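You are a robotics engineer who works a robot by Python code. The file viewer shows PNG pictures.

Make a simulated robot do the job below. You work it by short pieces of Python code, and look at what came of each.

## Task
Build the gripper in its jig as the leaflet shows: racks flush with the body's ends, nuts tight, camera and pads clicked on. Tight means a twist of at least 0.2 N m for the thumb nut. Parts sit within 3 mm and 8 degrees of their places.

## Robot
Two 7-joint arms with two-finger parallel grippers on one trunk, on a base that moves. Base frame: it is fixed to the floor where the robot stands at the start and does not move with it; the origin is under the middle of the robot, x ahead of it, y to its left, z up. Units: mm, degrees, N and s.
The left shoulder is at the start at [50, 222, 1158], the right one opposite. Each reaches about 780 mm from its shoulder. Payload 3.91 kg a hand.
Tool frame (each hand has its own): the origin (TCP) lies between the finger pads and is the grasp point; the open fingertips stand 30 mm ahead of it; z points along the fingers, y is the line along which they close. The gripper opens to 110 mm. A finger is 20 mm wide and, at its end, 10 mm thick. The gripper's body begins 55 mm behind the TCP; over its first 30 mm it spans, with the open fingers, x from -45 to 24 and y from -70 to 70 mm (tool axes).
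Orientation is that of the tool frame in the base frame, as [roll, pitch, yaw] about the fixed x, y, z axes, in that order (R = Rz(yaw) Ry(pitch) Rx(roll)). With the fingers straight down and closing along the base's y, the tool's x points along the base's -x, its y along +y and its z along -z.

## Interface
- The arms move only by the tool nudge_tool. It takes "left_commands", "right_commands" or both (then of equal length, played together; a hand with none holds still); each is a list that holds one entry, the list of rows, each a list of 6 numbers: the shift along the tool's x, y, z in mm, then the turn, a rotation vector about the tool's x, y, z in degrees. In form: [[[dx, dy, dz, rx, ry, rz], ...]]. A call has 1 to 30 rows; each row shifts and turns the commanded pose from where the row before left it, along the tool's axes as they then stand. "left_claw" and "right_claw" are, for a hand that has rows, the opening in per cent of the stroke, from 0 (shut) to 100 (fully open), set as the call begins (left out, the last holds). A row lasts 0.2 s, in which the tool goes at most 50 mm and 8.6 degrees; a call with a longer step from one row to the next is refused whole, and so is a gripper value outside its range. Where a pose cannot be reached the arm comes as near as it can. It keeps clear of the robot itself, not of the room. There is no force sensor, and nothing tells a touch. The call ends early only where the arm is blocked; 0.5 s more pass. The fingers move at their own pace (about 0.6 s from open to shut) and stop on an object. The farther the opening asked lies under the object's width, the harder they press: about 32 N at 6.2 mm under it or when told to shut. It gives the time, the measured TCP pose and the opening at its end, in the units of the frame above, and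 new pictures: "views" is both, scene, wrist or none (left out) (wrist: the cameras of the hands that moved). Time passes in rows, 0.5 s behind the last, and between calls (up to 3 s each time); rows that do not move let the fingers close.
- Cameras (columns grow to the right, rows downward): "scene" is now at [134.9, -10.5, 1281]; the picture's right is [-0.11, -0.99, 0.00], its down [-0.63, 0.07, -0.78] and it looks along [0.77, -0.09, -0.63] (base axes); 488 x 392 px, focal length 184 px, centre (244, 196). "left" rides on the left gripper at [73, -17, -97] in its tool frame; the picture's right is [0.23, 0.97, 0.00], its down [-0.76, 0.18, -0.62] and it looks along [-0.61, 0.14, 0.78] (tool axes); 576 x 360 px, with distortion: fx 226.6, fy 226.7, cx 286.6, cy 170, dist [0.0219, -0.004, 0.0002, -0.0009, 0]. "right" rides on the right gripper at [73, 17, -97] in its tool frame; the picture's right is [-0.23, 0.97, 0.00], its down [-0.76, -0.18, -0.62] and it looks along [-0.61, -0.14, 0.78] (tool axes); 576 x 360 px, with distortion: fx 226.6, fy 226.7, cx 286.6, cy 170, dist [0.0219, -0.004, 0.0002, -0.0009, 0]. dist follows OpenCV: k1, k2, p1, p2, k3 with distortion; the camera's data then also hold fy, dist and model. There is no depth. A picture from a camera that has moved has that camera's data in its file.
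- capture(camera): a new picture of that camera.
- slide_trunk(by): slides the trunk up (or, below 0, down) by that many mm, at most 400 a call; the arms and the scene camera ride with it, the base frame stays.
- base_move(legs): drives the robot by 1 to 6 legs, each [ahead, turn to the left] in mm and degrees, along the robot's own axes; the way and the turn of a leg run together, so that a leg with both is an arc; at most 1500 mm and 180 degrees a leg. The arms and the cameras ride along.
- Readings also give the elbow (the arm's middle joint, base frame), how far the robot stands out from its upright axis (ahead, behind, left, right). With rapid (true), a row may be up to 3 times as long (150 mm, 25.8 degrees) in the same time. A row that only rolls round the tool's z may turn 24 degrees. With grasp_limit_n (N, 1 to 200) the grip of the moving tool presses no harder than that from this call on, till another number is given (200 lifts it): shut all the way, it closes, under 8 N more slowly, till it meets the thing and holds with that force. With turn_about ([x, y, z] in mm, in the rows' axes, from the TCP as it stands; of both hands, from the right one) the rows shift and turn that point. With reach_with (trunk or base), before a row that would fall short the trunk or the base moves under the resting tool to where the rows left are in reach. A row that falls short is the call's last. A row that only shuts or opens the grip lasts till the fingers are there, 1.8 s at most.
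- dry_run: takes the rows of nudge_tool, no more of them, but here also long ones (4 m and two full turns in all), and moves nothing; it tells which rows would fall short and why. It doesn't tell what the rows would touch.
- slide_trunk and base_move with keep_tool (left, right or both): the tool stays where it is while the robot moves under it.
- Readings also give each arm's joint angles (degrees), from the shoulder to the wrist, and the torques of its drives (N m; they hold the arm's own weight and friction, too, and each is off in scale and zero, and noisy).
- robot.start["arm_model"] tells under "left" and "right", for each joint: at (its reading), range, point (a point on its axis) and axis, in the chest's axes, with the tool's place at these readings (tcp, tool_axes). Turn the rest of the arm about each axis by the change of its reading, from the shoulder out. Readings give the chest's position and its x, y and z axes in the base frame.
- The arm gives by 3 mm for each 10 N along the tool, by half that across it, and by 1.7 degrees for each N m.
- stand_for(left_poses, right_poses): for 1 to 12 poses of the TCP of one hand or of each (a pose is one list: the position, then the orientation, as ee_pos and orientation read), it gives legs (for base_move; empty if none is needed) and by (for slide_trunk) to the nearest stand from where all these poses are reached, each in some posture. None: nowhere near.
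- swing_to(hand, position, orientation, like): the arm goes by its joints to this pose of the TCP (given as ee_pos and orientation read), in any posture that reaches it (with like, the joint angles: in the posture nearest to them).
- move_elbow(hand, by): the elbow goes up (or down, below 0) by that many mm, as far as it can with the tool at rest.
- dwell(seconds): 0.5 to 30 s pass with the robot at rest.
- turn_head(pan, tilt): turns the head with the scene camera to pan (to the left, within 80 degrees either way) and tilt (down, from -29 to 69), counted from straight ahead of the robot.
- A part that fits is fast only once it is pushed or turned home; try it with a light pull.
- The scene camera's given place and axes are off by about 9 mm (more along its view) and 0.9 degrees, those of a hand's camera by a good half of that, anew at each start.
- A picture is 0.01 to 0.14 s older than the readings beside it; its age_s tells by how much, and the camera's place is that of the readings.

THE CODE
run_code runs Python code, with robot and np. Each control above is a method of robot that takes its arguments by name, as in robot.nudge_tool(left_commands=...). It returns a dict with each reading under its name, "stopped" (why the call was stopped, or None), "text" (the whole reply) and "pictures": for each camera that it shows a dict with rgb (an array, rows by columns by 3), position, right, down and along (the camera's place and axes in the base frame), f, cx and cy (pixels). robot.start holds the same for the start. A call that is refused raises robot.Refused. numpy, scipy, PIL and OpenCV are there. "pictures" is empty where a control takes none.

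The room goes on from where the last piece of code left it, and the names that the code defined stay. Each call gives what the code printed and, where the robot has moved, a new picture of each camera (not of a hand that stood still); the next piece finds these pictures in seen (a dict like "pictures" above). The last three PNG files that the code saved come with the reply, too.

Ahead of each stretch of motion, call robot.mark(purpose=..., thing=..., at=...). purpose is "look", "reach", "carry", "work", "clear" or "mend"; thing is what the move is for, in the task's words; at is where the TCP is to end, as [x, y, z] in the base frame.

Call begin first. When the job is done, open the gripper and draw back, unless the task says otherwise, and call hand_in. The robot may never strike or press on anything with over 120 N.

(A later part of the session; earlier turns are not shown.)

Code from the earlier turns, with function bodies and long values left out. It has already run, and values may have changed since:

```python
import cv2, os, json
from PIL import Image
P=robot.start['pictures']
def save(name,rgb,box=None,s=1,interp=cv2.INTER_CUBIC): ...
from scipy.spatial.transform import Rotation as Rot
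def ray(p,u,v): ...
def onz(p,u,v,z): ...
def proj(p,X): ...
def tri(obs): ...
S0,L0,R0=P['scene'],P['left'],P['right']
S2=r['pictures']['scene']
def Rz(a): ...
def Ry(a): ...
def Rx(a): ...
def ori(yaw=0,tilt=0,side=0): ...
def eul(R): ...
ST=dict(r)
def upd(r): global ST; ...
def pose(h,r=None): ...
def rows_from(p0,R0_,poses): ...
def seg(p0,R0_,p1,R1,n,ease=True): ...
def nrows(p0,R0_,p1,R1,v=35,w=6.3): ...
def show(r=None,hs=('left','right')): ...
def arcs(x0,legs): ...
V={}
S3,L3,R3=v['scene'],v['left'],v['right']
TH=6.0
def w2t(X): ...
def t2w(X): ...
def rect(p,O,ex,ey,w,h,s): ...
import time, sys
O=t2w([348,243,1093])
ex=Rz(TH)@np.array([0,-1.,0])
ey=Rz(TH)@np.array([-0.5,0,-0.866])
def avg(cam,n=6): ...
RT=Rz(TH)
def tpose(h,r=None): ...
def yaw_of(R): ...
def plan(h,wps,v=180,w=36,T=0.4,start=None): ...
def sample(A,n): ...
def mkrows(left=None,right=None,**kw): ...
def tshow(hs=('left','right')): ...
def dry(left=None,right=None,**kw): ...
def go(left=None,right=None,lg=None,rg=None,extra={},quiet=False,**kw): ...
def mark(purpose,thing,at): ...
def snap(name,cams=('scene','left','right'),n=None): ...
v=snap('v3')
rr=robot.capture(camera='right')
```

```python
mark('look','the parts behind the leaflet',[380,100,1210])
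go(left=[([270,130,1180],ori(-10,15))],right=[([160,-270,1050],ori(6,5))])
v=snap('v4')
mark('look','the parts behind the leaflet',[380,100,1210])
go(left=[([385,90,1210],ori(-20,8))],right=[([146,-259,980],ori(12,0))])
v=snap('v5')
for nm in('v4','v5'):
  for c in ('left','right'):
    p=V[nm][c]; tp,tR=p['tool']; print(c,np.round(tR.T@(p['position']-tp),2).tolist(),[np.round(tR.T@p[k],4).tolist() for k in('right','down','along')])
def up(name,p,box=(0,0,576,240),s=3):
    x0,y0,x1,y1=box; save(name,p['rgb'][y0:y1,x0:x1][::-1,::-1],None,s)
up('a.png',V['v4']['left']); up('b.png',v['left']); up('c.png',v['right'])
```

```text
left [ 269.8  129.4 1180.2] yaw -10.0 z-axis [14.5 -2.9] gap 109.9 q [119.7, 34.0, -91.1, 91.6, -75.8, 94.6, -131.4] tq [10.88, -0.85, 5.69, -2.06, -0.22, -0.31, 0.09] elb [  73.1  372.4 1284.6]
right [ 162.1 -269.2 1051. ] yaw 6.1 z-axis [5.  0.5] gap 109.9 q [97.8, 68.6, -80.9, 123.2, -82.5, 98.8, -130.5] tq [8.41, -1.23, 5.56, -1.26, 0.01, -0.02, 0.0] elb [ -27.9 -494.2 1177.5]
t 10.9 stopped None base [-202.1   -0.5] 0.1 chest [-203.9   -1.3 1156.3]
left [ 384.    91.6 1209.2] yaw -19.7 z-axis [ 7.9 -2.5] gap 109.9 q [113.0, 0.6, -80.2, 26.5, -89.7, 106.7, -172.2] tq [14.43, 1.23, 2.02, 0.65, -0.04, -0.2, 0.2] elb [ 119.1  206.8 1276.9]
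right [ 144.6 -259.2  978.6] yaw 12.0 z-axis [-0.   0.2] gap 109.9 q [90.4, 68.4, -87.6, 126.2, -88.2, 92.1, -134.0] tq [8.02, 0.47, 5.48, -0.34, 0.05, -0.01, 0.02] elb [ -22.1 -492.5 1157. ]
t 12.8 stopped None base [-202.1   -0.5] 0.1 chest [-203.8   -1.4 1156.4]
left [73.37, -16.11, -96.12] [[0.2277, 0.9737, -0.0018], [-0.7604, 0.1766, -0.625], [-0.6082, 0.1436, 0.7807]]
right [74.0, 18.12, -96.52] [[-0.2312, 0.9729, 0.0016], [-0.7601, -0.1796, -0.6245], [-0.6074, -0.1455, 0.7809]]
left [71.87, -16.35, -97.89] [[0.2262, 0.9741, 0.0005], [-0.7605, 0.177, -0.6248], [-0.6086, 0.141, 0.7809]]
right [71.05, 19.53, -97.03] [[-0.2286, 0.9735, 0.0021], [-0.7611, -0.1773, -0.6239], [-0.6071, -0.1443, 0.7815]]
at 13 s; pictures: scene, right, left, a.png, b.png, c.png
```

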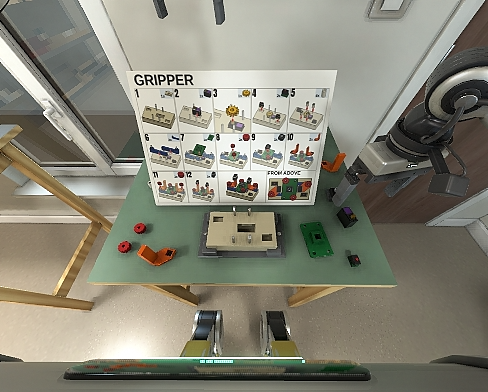

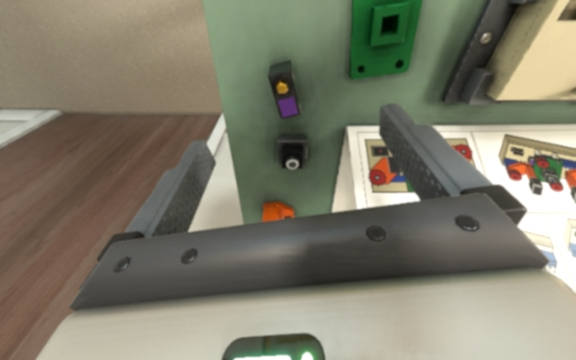

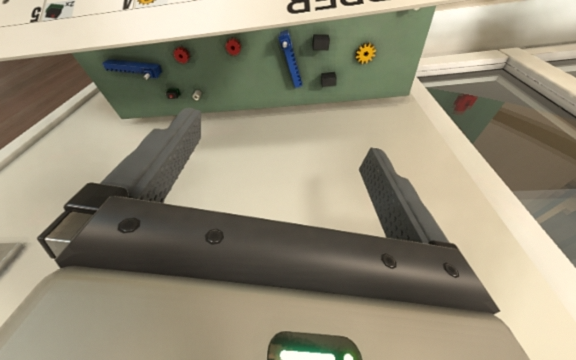

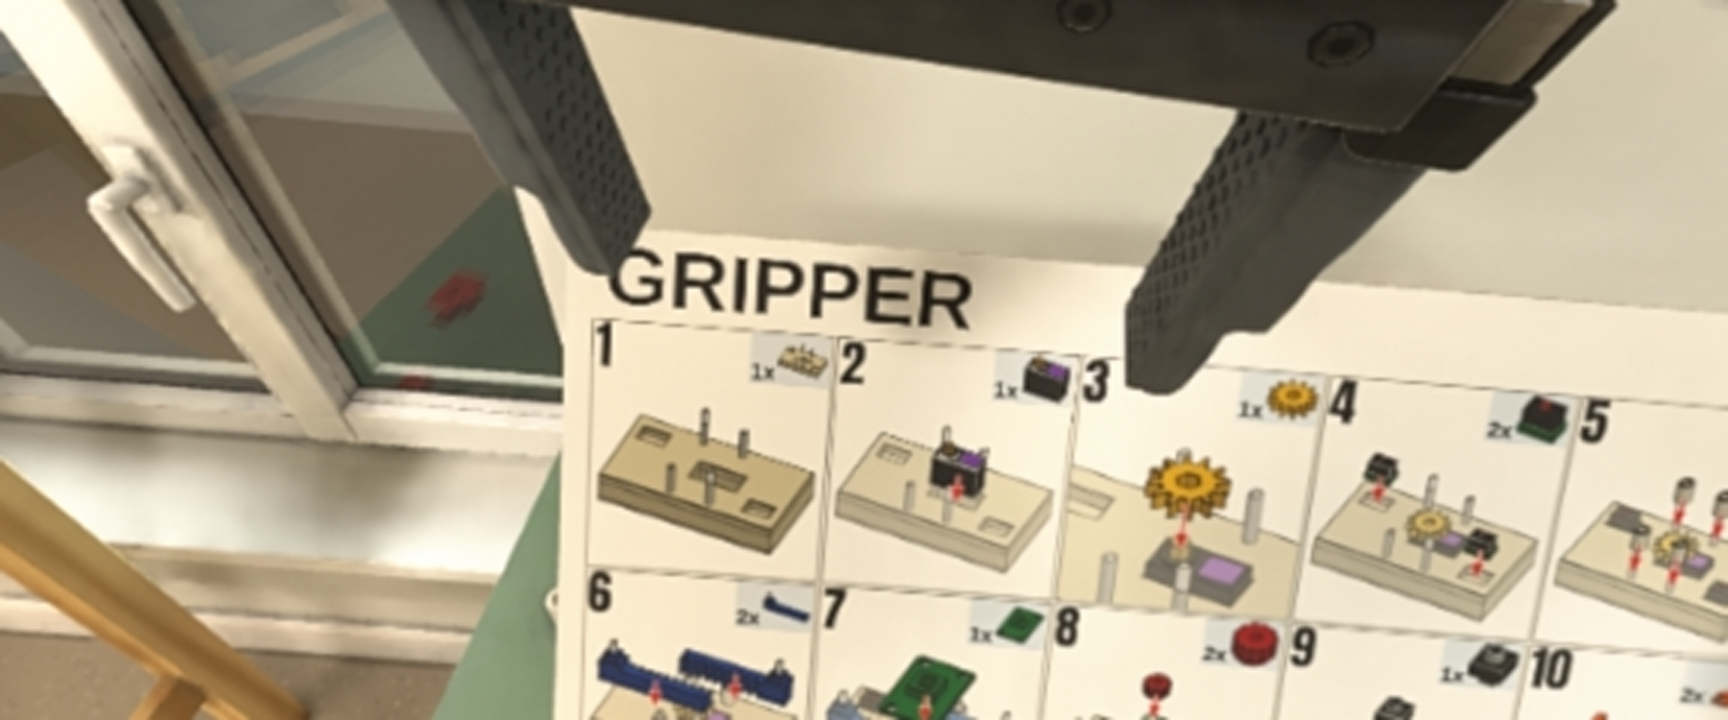

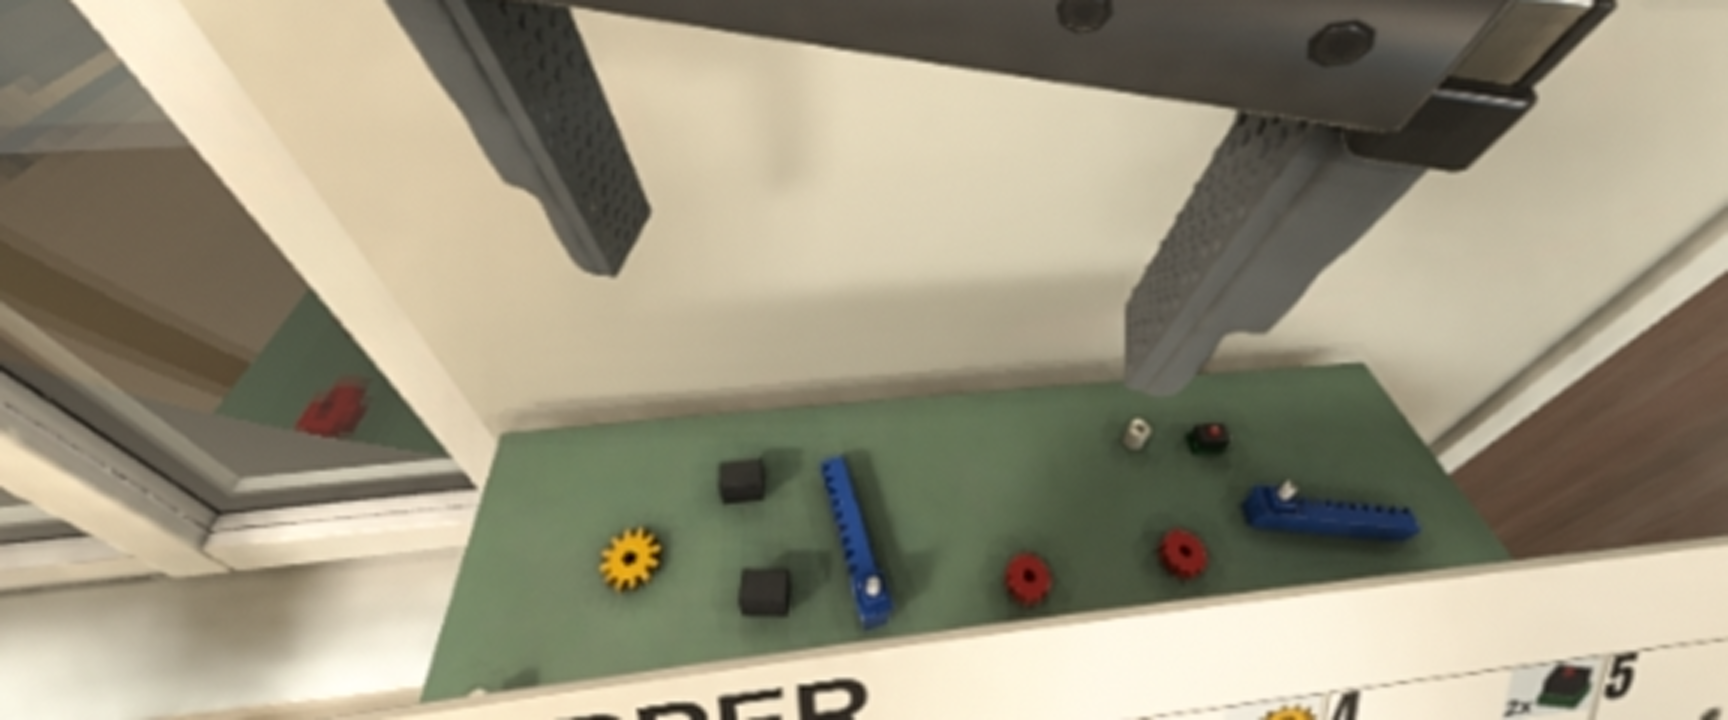

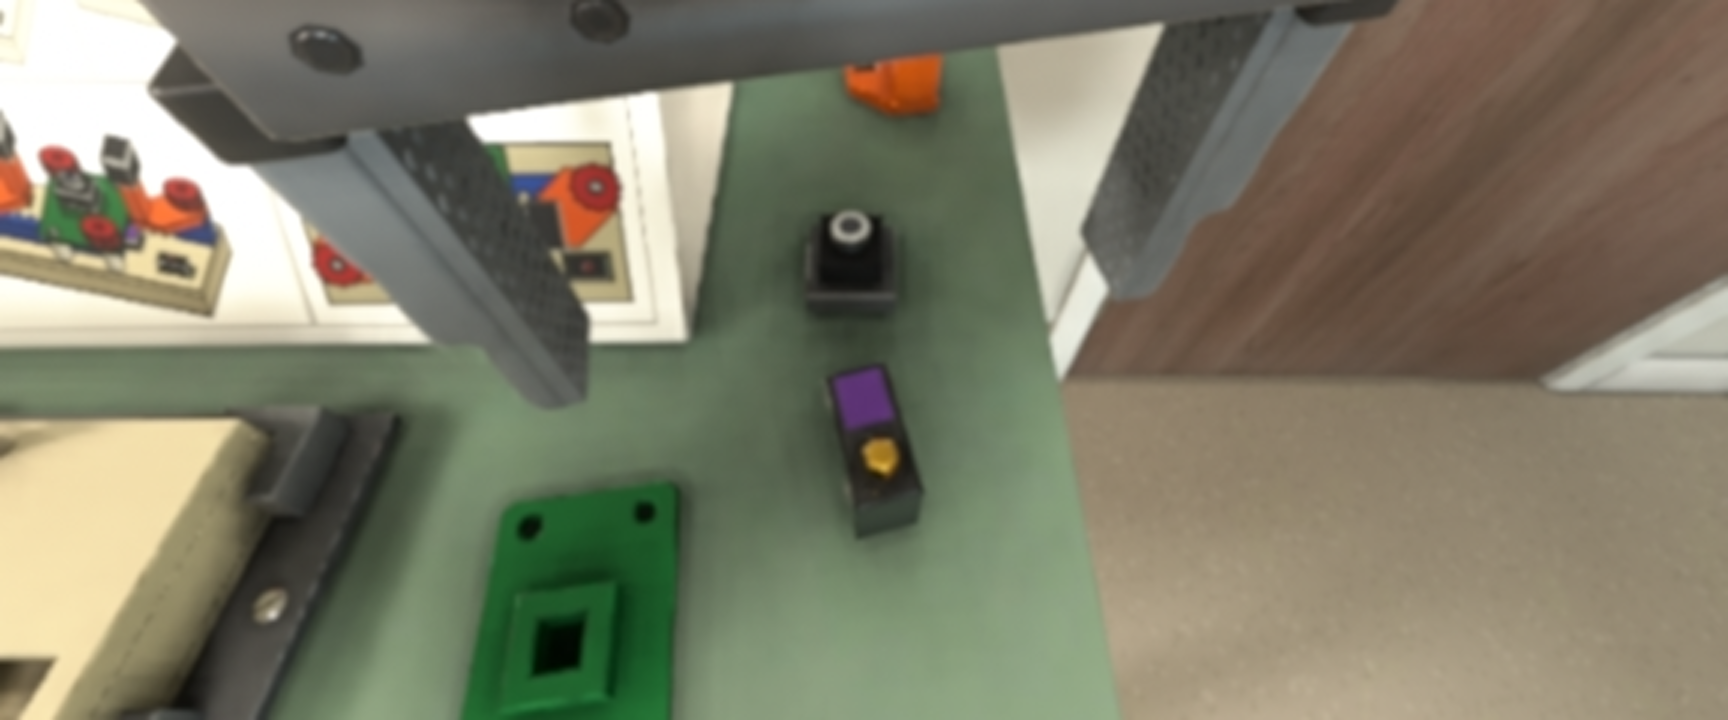

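```python
L5,R5,L4,R4=V['v5']['left'],V['v5']['right'],V['v4']['left'],V['v4']['right']
def U(u,vv,box=(0,0,576,240),s=3): return box[2]-1-((u+.5)/s-.5), box[3]-1-((vv+.5)/s-.5)
for n,u,vv,z in [('gear',630,558,835),('pad1',742,475,850),('pad2',765,590,850),('rackA tip',833,460,840),('rackA stud',873,585,860),('nut3',1028,577,840),('nut4',1185,552,840),('sp4',1140,425,850),('sw2',1214,431,843),('rackB stud',1290,488,860),('rackB tip',1415,518,840),('BL',501,434,825),('BR',1363,363,825)]:
    print(n,w2t(onz(L5,*U(u,vv),z)))
print('left table corner',[w2t(x) if i==0 else x for i,x in enumerate(tri([(S0,44,166.5),(S2,60,93),(V['v5']['scene'],20,125),(L3,1372/3,612/3)]))])
print('left table legs',w2t(onz(S2,120,264,0)),w2t(onz(S2,135,207,0)),w2t(onz(S3,92,309,0)))
zt=930
print([w2t(onz(S2,*q,zt)) for q in [(60,93),(0,153)]])
print('wall',w2t(onz(S2,240,187,0)),w2t(onz(S2,400,175,0)),w2t(onz(S2,425,175,0)),w2t(onz(S2,487,243,0)),'right table leg',w2t(onz(S2,457,311,0)))
print('table legs',[w2t(onz(S2,*q,0)) for q in [(211,250),(292,243),(212,201),(281,196)]])
up('a.png',R5,(250,50,330,180),10); up('b.png',L5,(260,20,390,100),12); up('c.png',L4,(130,20,240,120),12)
```

```text
gear [476.8 220.6 835. ]
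pad1 [515.9 150.1 850. ]
pad2 [444.  135.4 850. ]
rackA tip [525.   88.2 840. ]
rackA stud [436.5  71.9 860. ]
nut3 [437.2 -26.1 840. ]
nut4 [ 441.4 -130.8  840. ]
sp4 [ 524.2 -133.5  850. ]
sw2 [ 518.  -189.2  843. ]
rackB stud [ 466.4 -208.2  860. ]
rackB tip [ 447.  -294.3  840. ]
BL [578.1 327.4 825. ]
BR [ 573.1 -354.3  825. ]
left table corner [array([580.8, 901.8, 814.9]), [0.9, 1.4, 4.4, 4.6]]
left table legs [-16.1 891.6   0. ] [430.7 895.9   0. ] [ -6.8 885.6   0. ]
[array([314.5, 693.2, 930. ]), array([ -1.9, 701.5, 930. ])]
wall [543.2  38.8   0. ] [  525.5 -1421.4     0. ] [  501.3 -1647.5     0. ] [ -144.2 -1654.8     0. ] right table leg [ -499.2 -1128.2     0. ]
table legs [array([ 14.1, 290.8,   0. ]), array([   3.4, -280.3,    0. ]), array([422.9, 281. ,   0. ]), array([ 411.7, -293.2,    0. ])]
at 13 s; pictures: a.png, b.png, c.png
```

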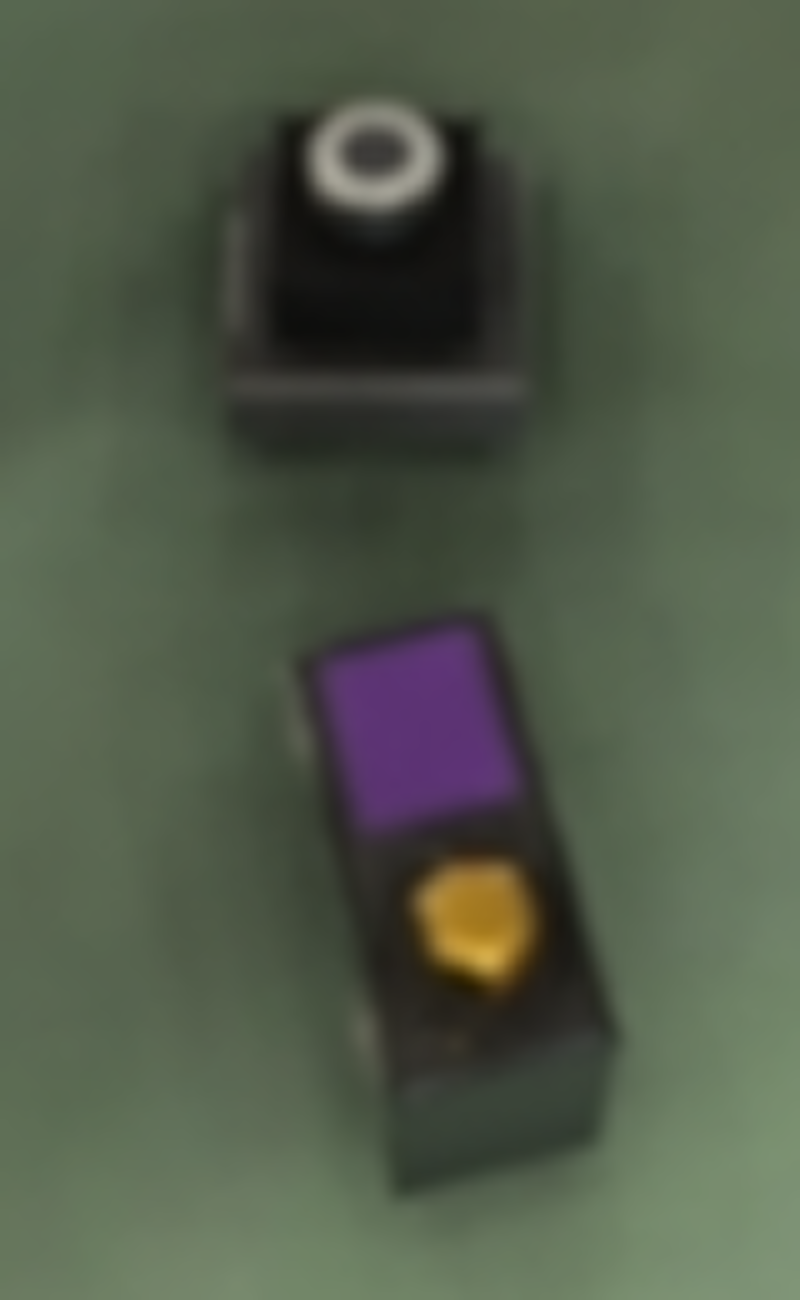

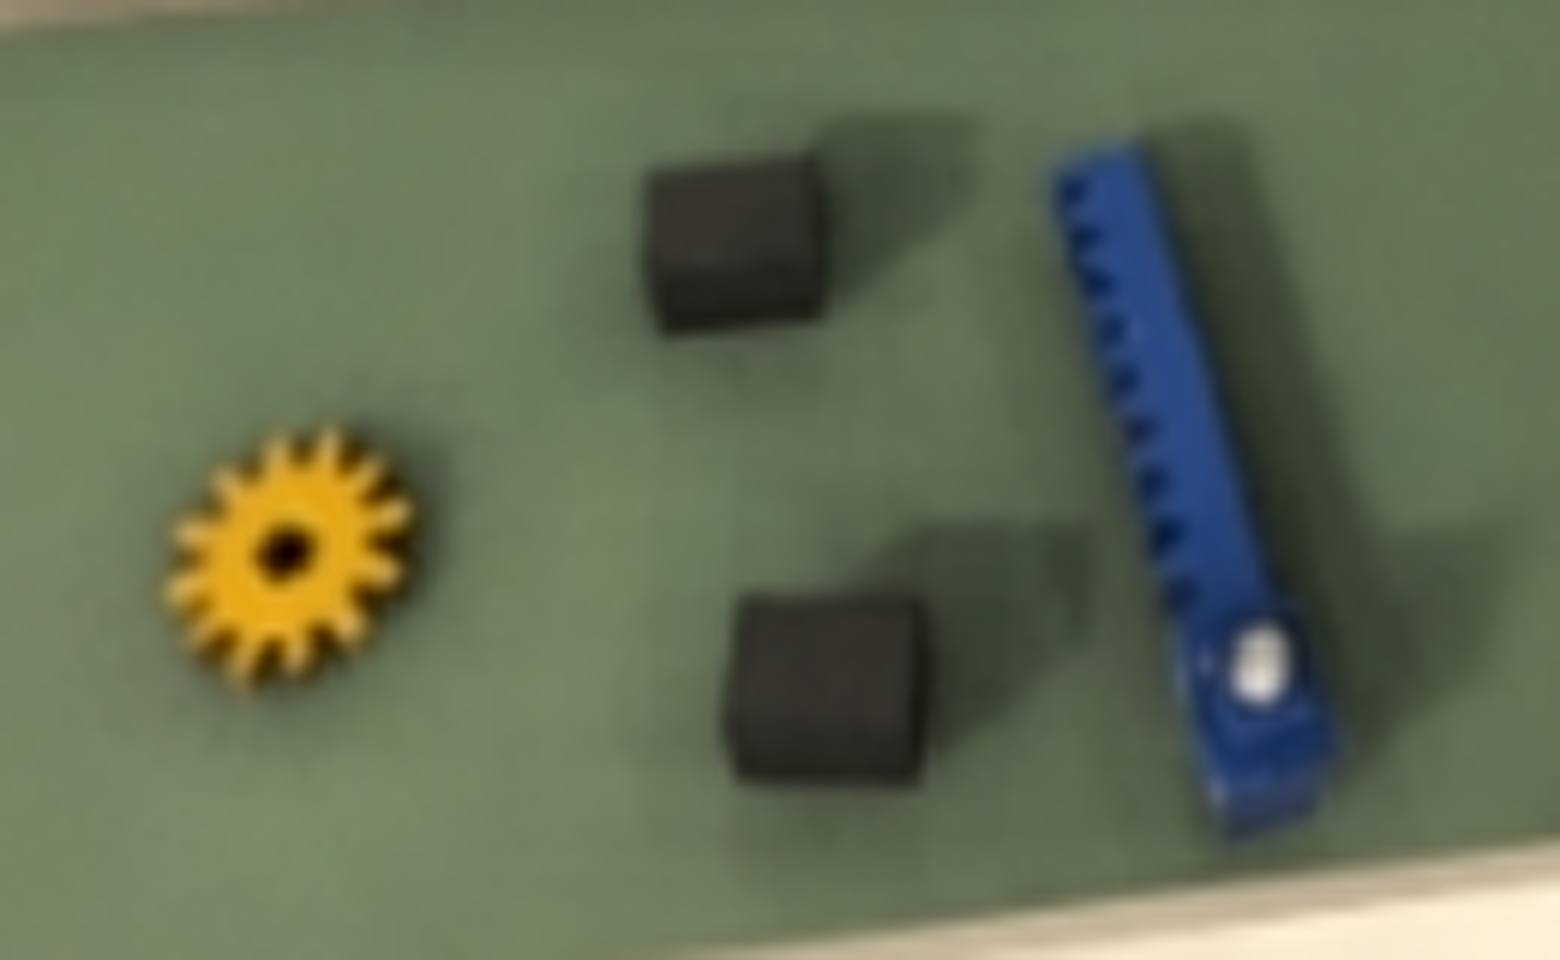

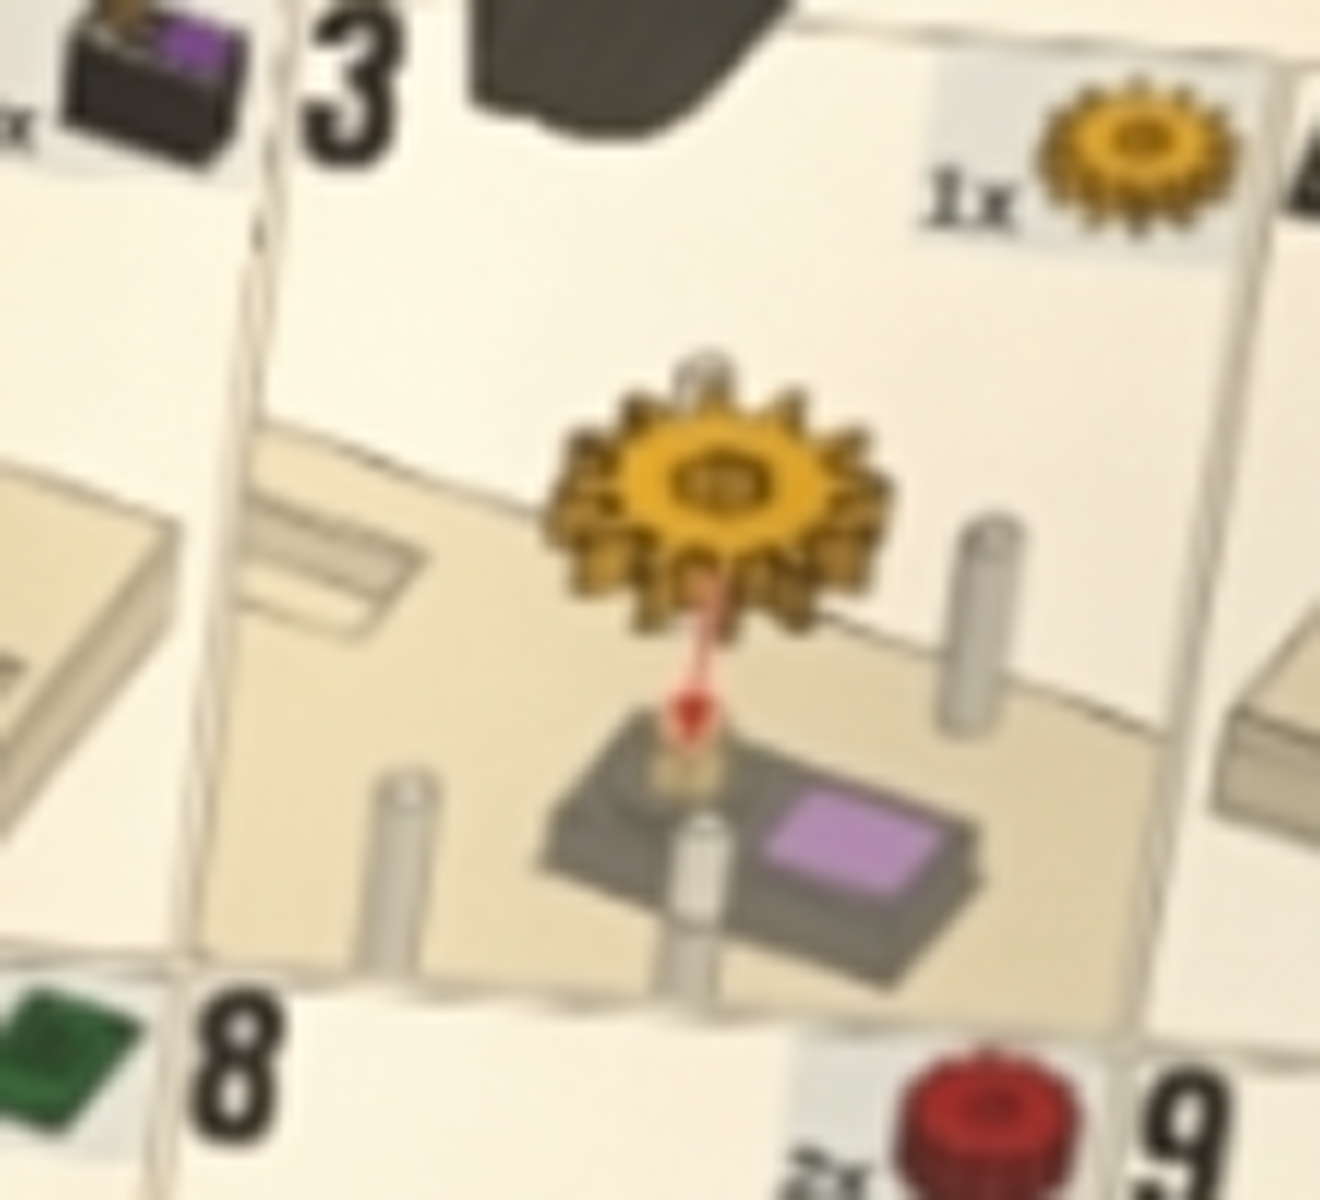

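```python
from PIL import ImageDraw
def zoom(p,box,s=12,grid=5,pts=None,lines=None,gam=1.0,flip=False):
    """enlarged crop with pixel-index ticks; pts/lines in pixel-index coordinates"""
    x0,y0,x1,y1=[int(round(b)) for b in box]; H,W=p['rgb'].shape[:2]
    x0=max(x0,0);y0=max(y0,0);x1=min(x1,W);y1=min(y1,H)
    a=p['rgb'][y0:y1,x0:x1].astype(np.float32)/255
    a=cv2.resize(a,None,fx=s,fy=s,interpolation=cv2.INTER_CUBIC); a=(np.clip(a,0,1)**gam*255).astype(np.uint8)
    if flip: a=a[::-1,::-1]
    im=Image.fromarray(np.ascontiguousarray(a)); d=ImageDraw.Draw(im)
    def f(u,v):
        x,y=(u-x0+.5)*s-.5,(v-y0+.5)*s-.5
        return (im.width-1-x,im.height-1-y) if flip else (x,y)
    if grid:
        for u in range(-(-x0//grid)*grid,x1,grid):
            x,_=f(u,y0); d.line([(x,0),(x,8)],fill=(255,255,0)); 
            if u%(2*grid)==0 or s*grid>=40: d.text((x+2,8),str(u),fill=(255,255,0))
            for vv in range(-(-y0//grid)*grid,y1,grid):
                x,y=f(u,vv); d.point([(x,y),(x+1,y),(x,y+1),(x+1,y+1)],fill=(255,255,0))
        for vv in range(-(-y0//grid)*grid,y1,grid):
            _,y=f(x0,vv); d.line([(0,y),(8,y)],fill=(255,255,0))
            if vv%(2*grid)==0 or s*grid>=40: d.text((10,y-5),str(vv),fill=(255,255,0))
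    for ln,col in (lines or []): d.line([f(*q) for q in ln],fill=col,width=1)
    for q in (pts if pts is not None else []):
        x,y=f(q[0],q[1]); d.line([(x-5,y),(x+5,y)],fill=(255,0,255)); d.line([(x,y-5),(x,y+5)],fill=(255,0,255))
    return im
def tile(name,ims,cols=None):
    cols=cols or len(ims); rows=-(-len(ims)//cols); w=max(i.width for i in ims); h=max(i.height for i in ims)
    T=Image.new('RGB',(cols*(w+4),rows*(h+4)))
    for k,i in enumerate(ims): T.paste(i,((k%cols)*(w+4),(k//cols)*(h+4)))
    T.save(name)
def nominal(c):
    sg=1 if c=='left' else -1
    al=np.array([-0.6077,0.1420*sg,0.7813]); ri=np.array([0.2275*sg,0.9738,0]); al/=np.linalg.norm(al); ri-=al*(ri@al); ri/=np.linalg.norm(ri)
    return np.array([73.,-17.3*sg,-97]),np.stack([ri,np.cross(al,ri),al],1)
def toolcam(c,t=None,Rm=None):
    if t is None: t,Rm=nominal(c)
    return dict(position=t,right=Rm[:,0],down=Rm[:,1],along=Rm[:,2],f=226.6,fy=226.7,cx=286.6,cy=170.,dist=L0['dist'])
tips=np.array([[10,-55,30],[-10,-55,30],[10,55,30],[-10,55,30.]])
for c in('left','right'): print(c,proj(toolcam(c),tips))
tile('a.png',[zoom(L5,(160,95,220,155),pts=proj(toolcam('left'),tips)),zoom(L5,(345,135,405,195),pts=proj(toolcam('left'),tips)),zoom(R3,(170,130,230,190),pts=proj(toolcam('right'),tips),gam=.7),zoom(R5,(365,92,425,152),pts=proj(toolcam('right'),tips),gam=.8)],2)
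```

```text
left [[198.6 104.4]
 [198.9 134. ]
 [372.8 141.6]
 [359.7 165.4]]
right [[200.3 141.6]
 [213.4 165.4]
 [374.4 104.5]
 [374.1 134.1]]
at 13 s; pictures: a.png
```

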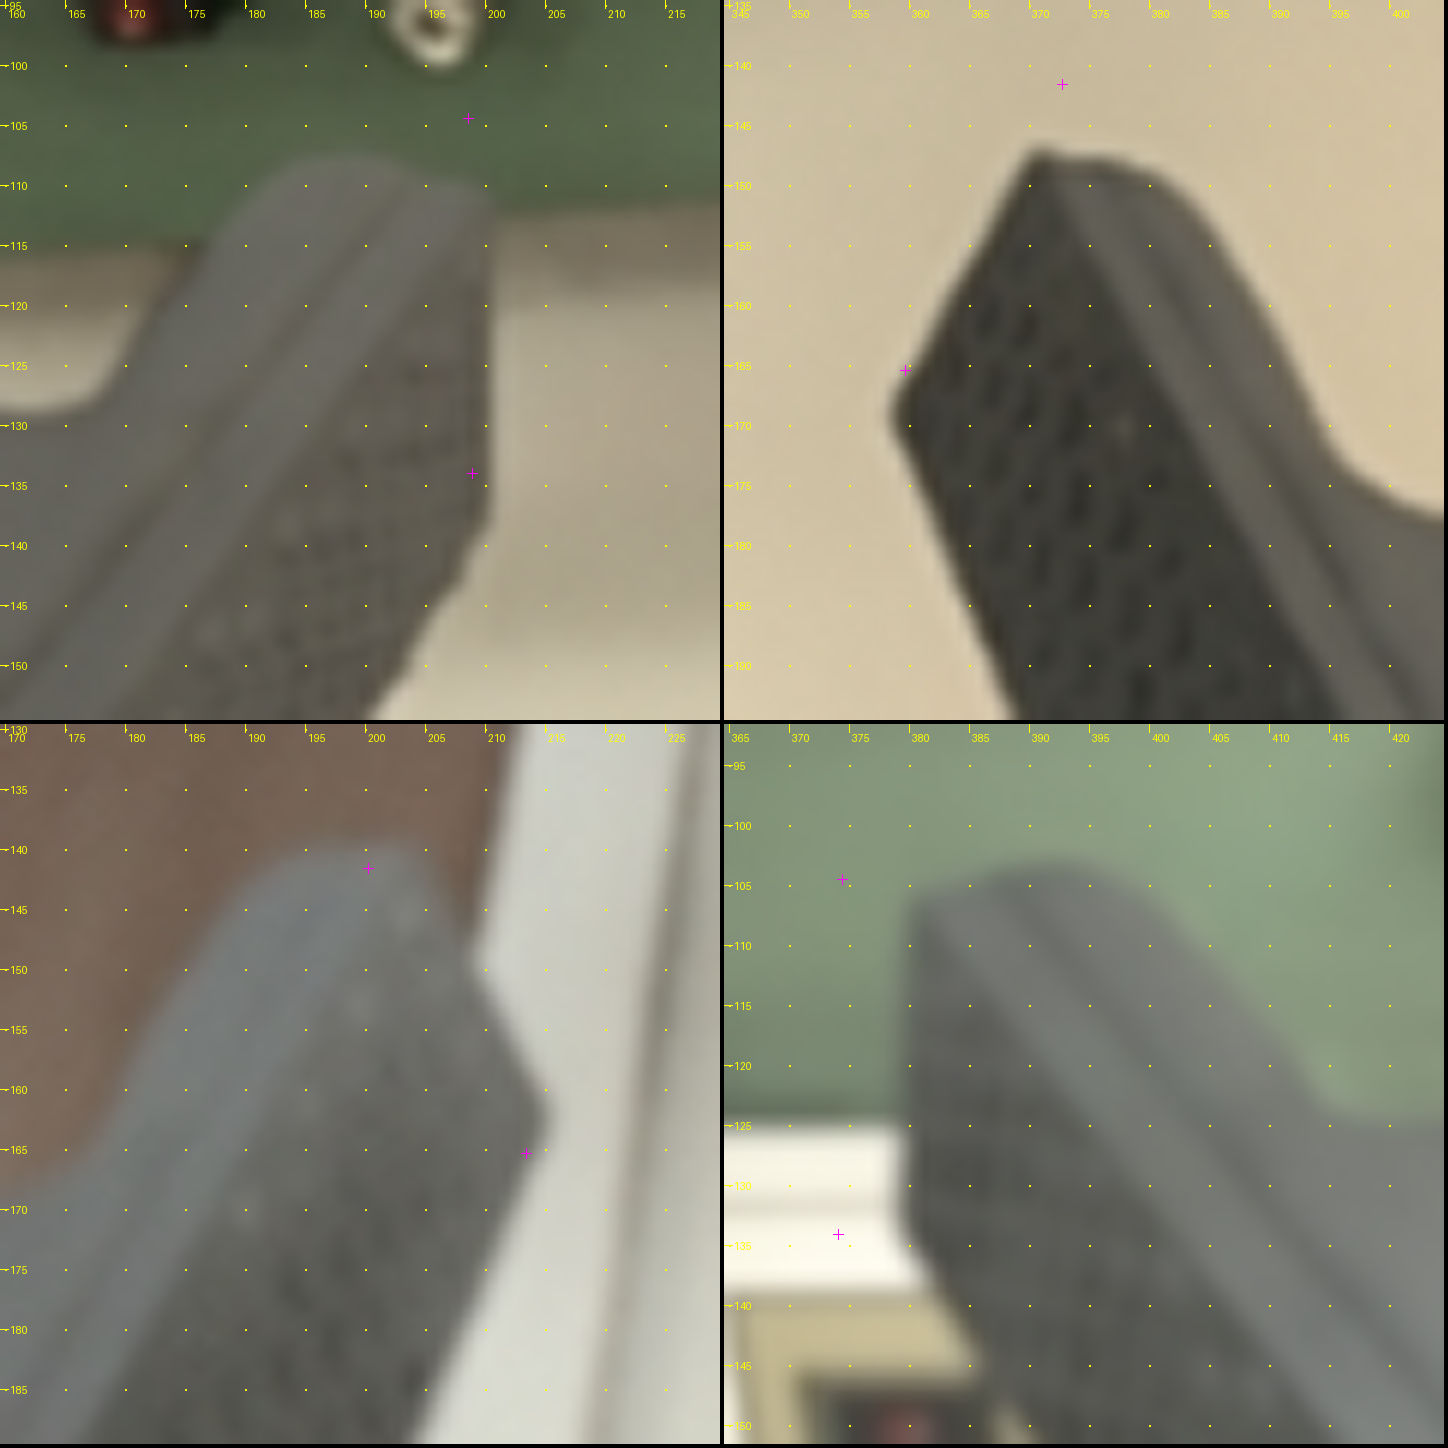

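```python
def mkview(name,c,p,st):
    p=dict(p); p['cam']=c; p['name']=name; p['st']={k:v for k,v in st.items() if k not in('pictures','text')}
    if c!='scene': p['tool']=pose(c,st); p['gap']=st[c+'_finger_gap']
    V.setdefault(name,{})[c]=p; return p
for c in P: mkview('v0',c,P[c],robot.start)
mkview('v2','scene',S2,robot.start)
MOUNT={c:nominal(c) for c in('left','right')}
def gmask(p,dil=5):
    H,W=p['rgb'].shape[:2]; m=np.zeros((H,W),np.uint8)
    if p['cam']=='scene': return m
    tc=toolcam(p['cam'],*MOUNT[p['cam']]); g=p['gap']/2
    for sg in(-1,1):
        for pts in ([[x,sg*(g+t),z] for x in(-11,11) for t,z in((0,31),(11,31),(0,-50),(20,-50),(19,0))],[[x,sg*(g+t),z] for x in(-15,15) for t in(-3,22) for z in(-45,-62)]):
            cv2.fillConvexPoly(m,cv2.convexHull(np.round(proj(tc,pts)).astype(np.int32)),1)
    poly=[(105,195),(458,243),(505,305),(576,330),(576,360),(0,360),(0,290),(55,255)] if p['cam']=='left' else [(110,238),(492,192),(555,262),(576,280),(576,360),(0,360),(65,305)]
    cv2.fillPoly(m,[np.array(poly,np.int32)],1)
    return cv2.dilate(m,np.ones((2*dil+1,2*dil+1),np.uint8))
def gray(a): return cv2.cvtColor(a,cv2.COLOR_RGB2GRAY).astype(np.float32)
LW,LH=440,310
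LA,LB=np.meshgrid(np.arange(LW,dtype=float),np.arange(LH,dtype=float))
def leafuv(p,a,b,pl=None):
    O_,ex_,ey_=pl or (O,ex,ey)
    X=O_+a[...,None]*ex_+b[...,None]*ey_
    dep=(X-p['position'])@p['along']; uv=proj(p,X.reshape(-1,3)).reshape(a.shape+(2,))
    r2=((X-p['position'])@p['right'])**2+((X-p['position'])@p['down'])**2
    uv[(dep<10)|(r2>2.6*dep**2)]=-100
    return uv
def rectleaf(p,a=LA,b=LB,pl=None):
    uv=leafuv(p,a,b,pl).astype(np.float32); H,W=p['rgb'].shape[:2]
    im=cv2.remap(p['rgb'],uv[...,0],uv[...,1],cv2.INTER_CUBIC)
    ok=cv2.remap(1-gmask(p),uv[...,0],uv[...,1],cv2.INTER_NEAREST)&(uv[...,0]>1)&(uv[...,1]>1)&(uv[...,0]<W-2)&(uv[...,1]<H-2)
    gu=np.stack(np.gradient(uv[...,0]),-1); gv=np.stack(np.gradient(uv[...,1]),-1)
    res=np.linalg.svd(np.stack([gu,gv],-2),compute_uv=False)[...,1]
    return im,ok.astype(bool),res
ims=[]
for nm in V:
    for c in V[nm]:
        im,ok,res=rectleaf(V[nm][c]); im[~ok]//=3
        if ok.mean()>.03:
            i=Image.fromarray(im); ImageDraw.Draw(i).text((200,5),nm+c+' %.2f'%np.median(res[ok]),fill=(255,0,0)); ims.append(i)
tile('a.png',ims,3)
tile('b.png',[zoom(p,(u-16,vv-14,u+16,vv+14),s=11,gam=.6) for p,l in((L4,[(128,225),(214,236),(389,260),(451,269)]),(R5,[(123,264),(190,255),(376,233),(467,223)])) for u,vv in l],4)
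```

```text
at 13 s; pictures: a.png, b.png
```

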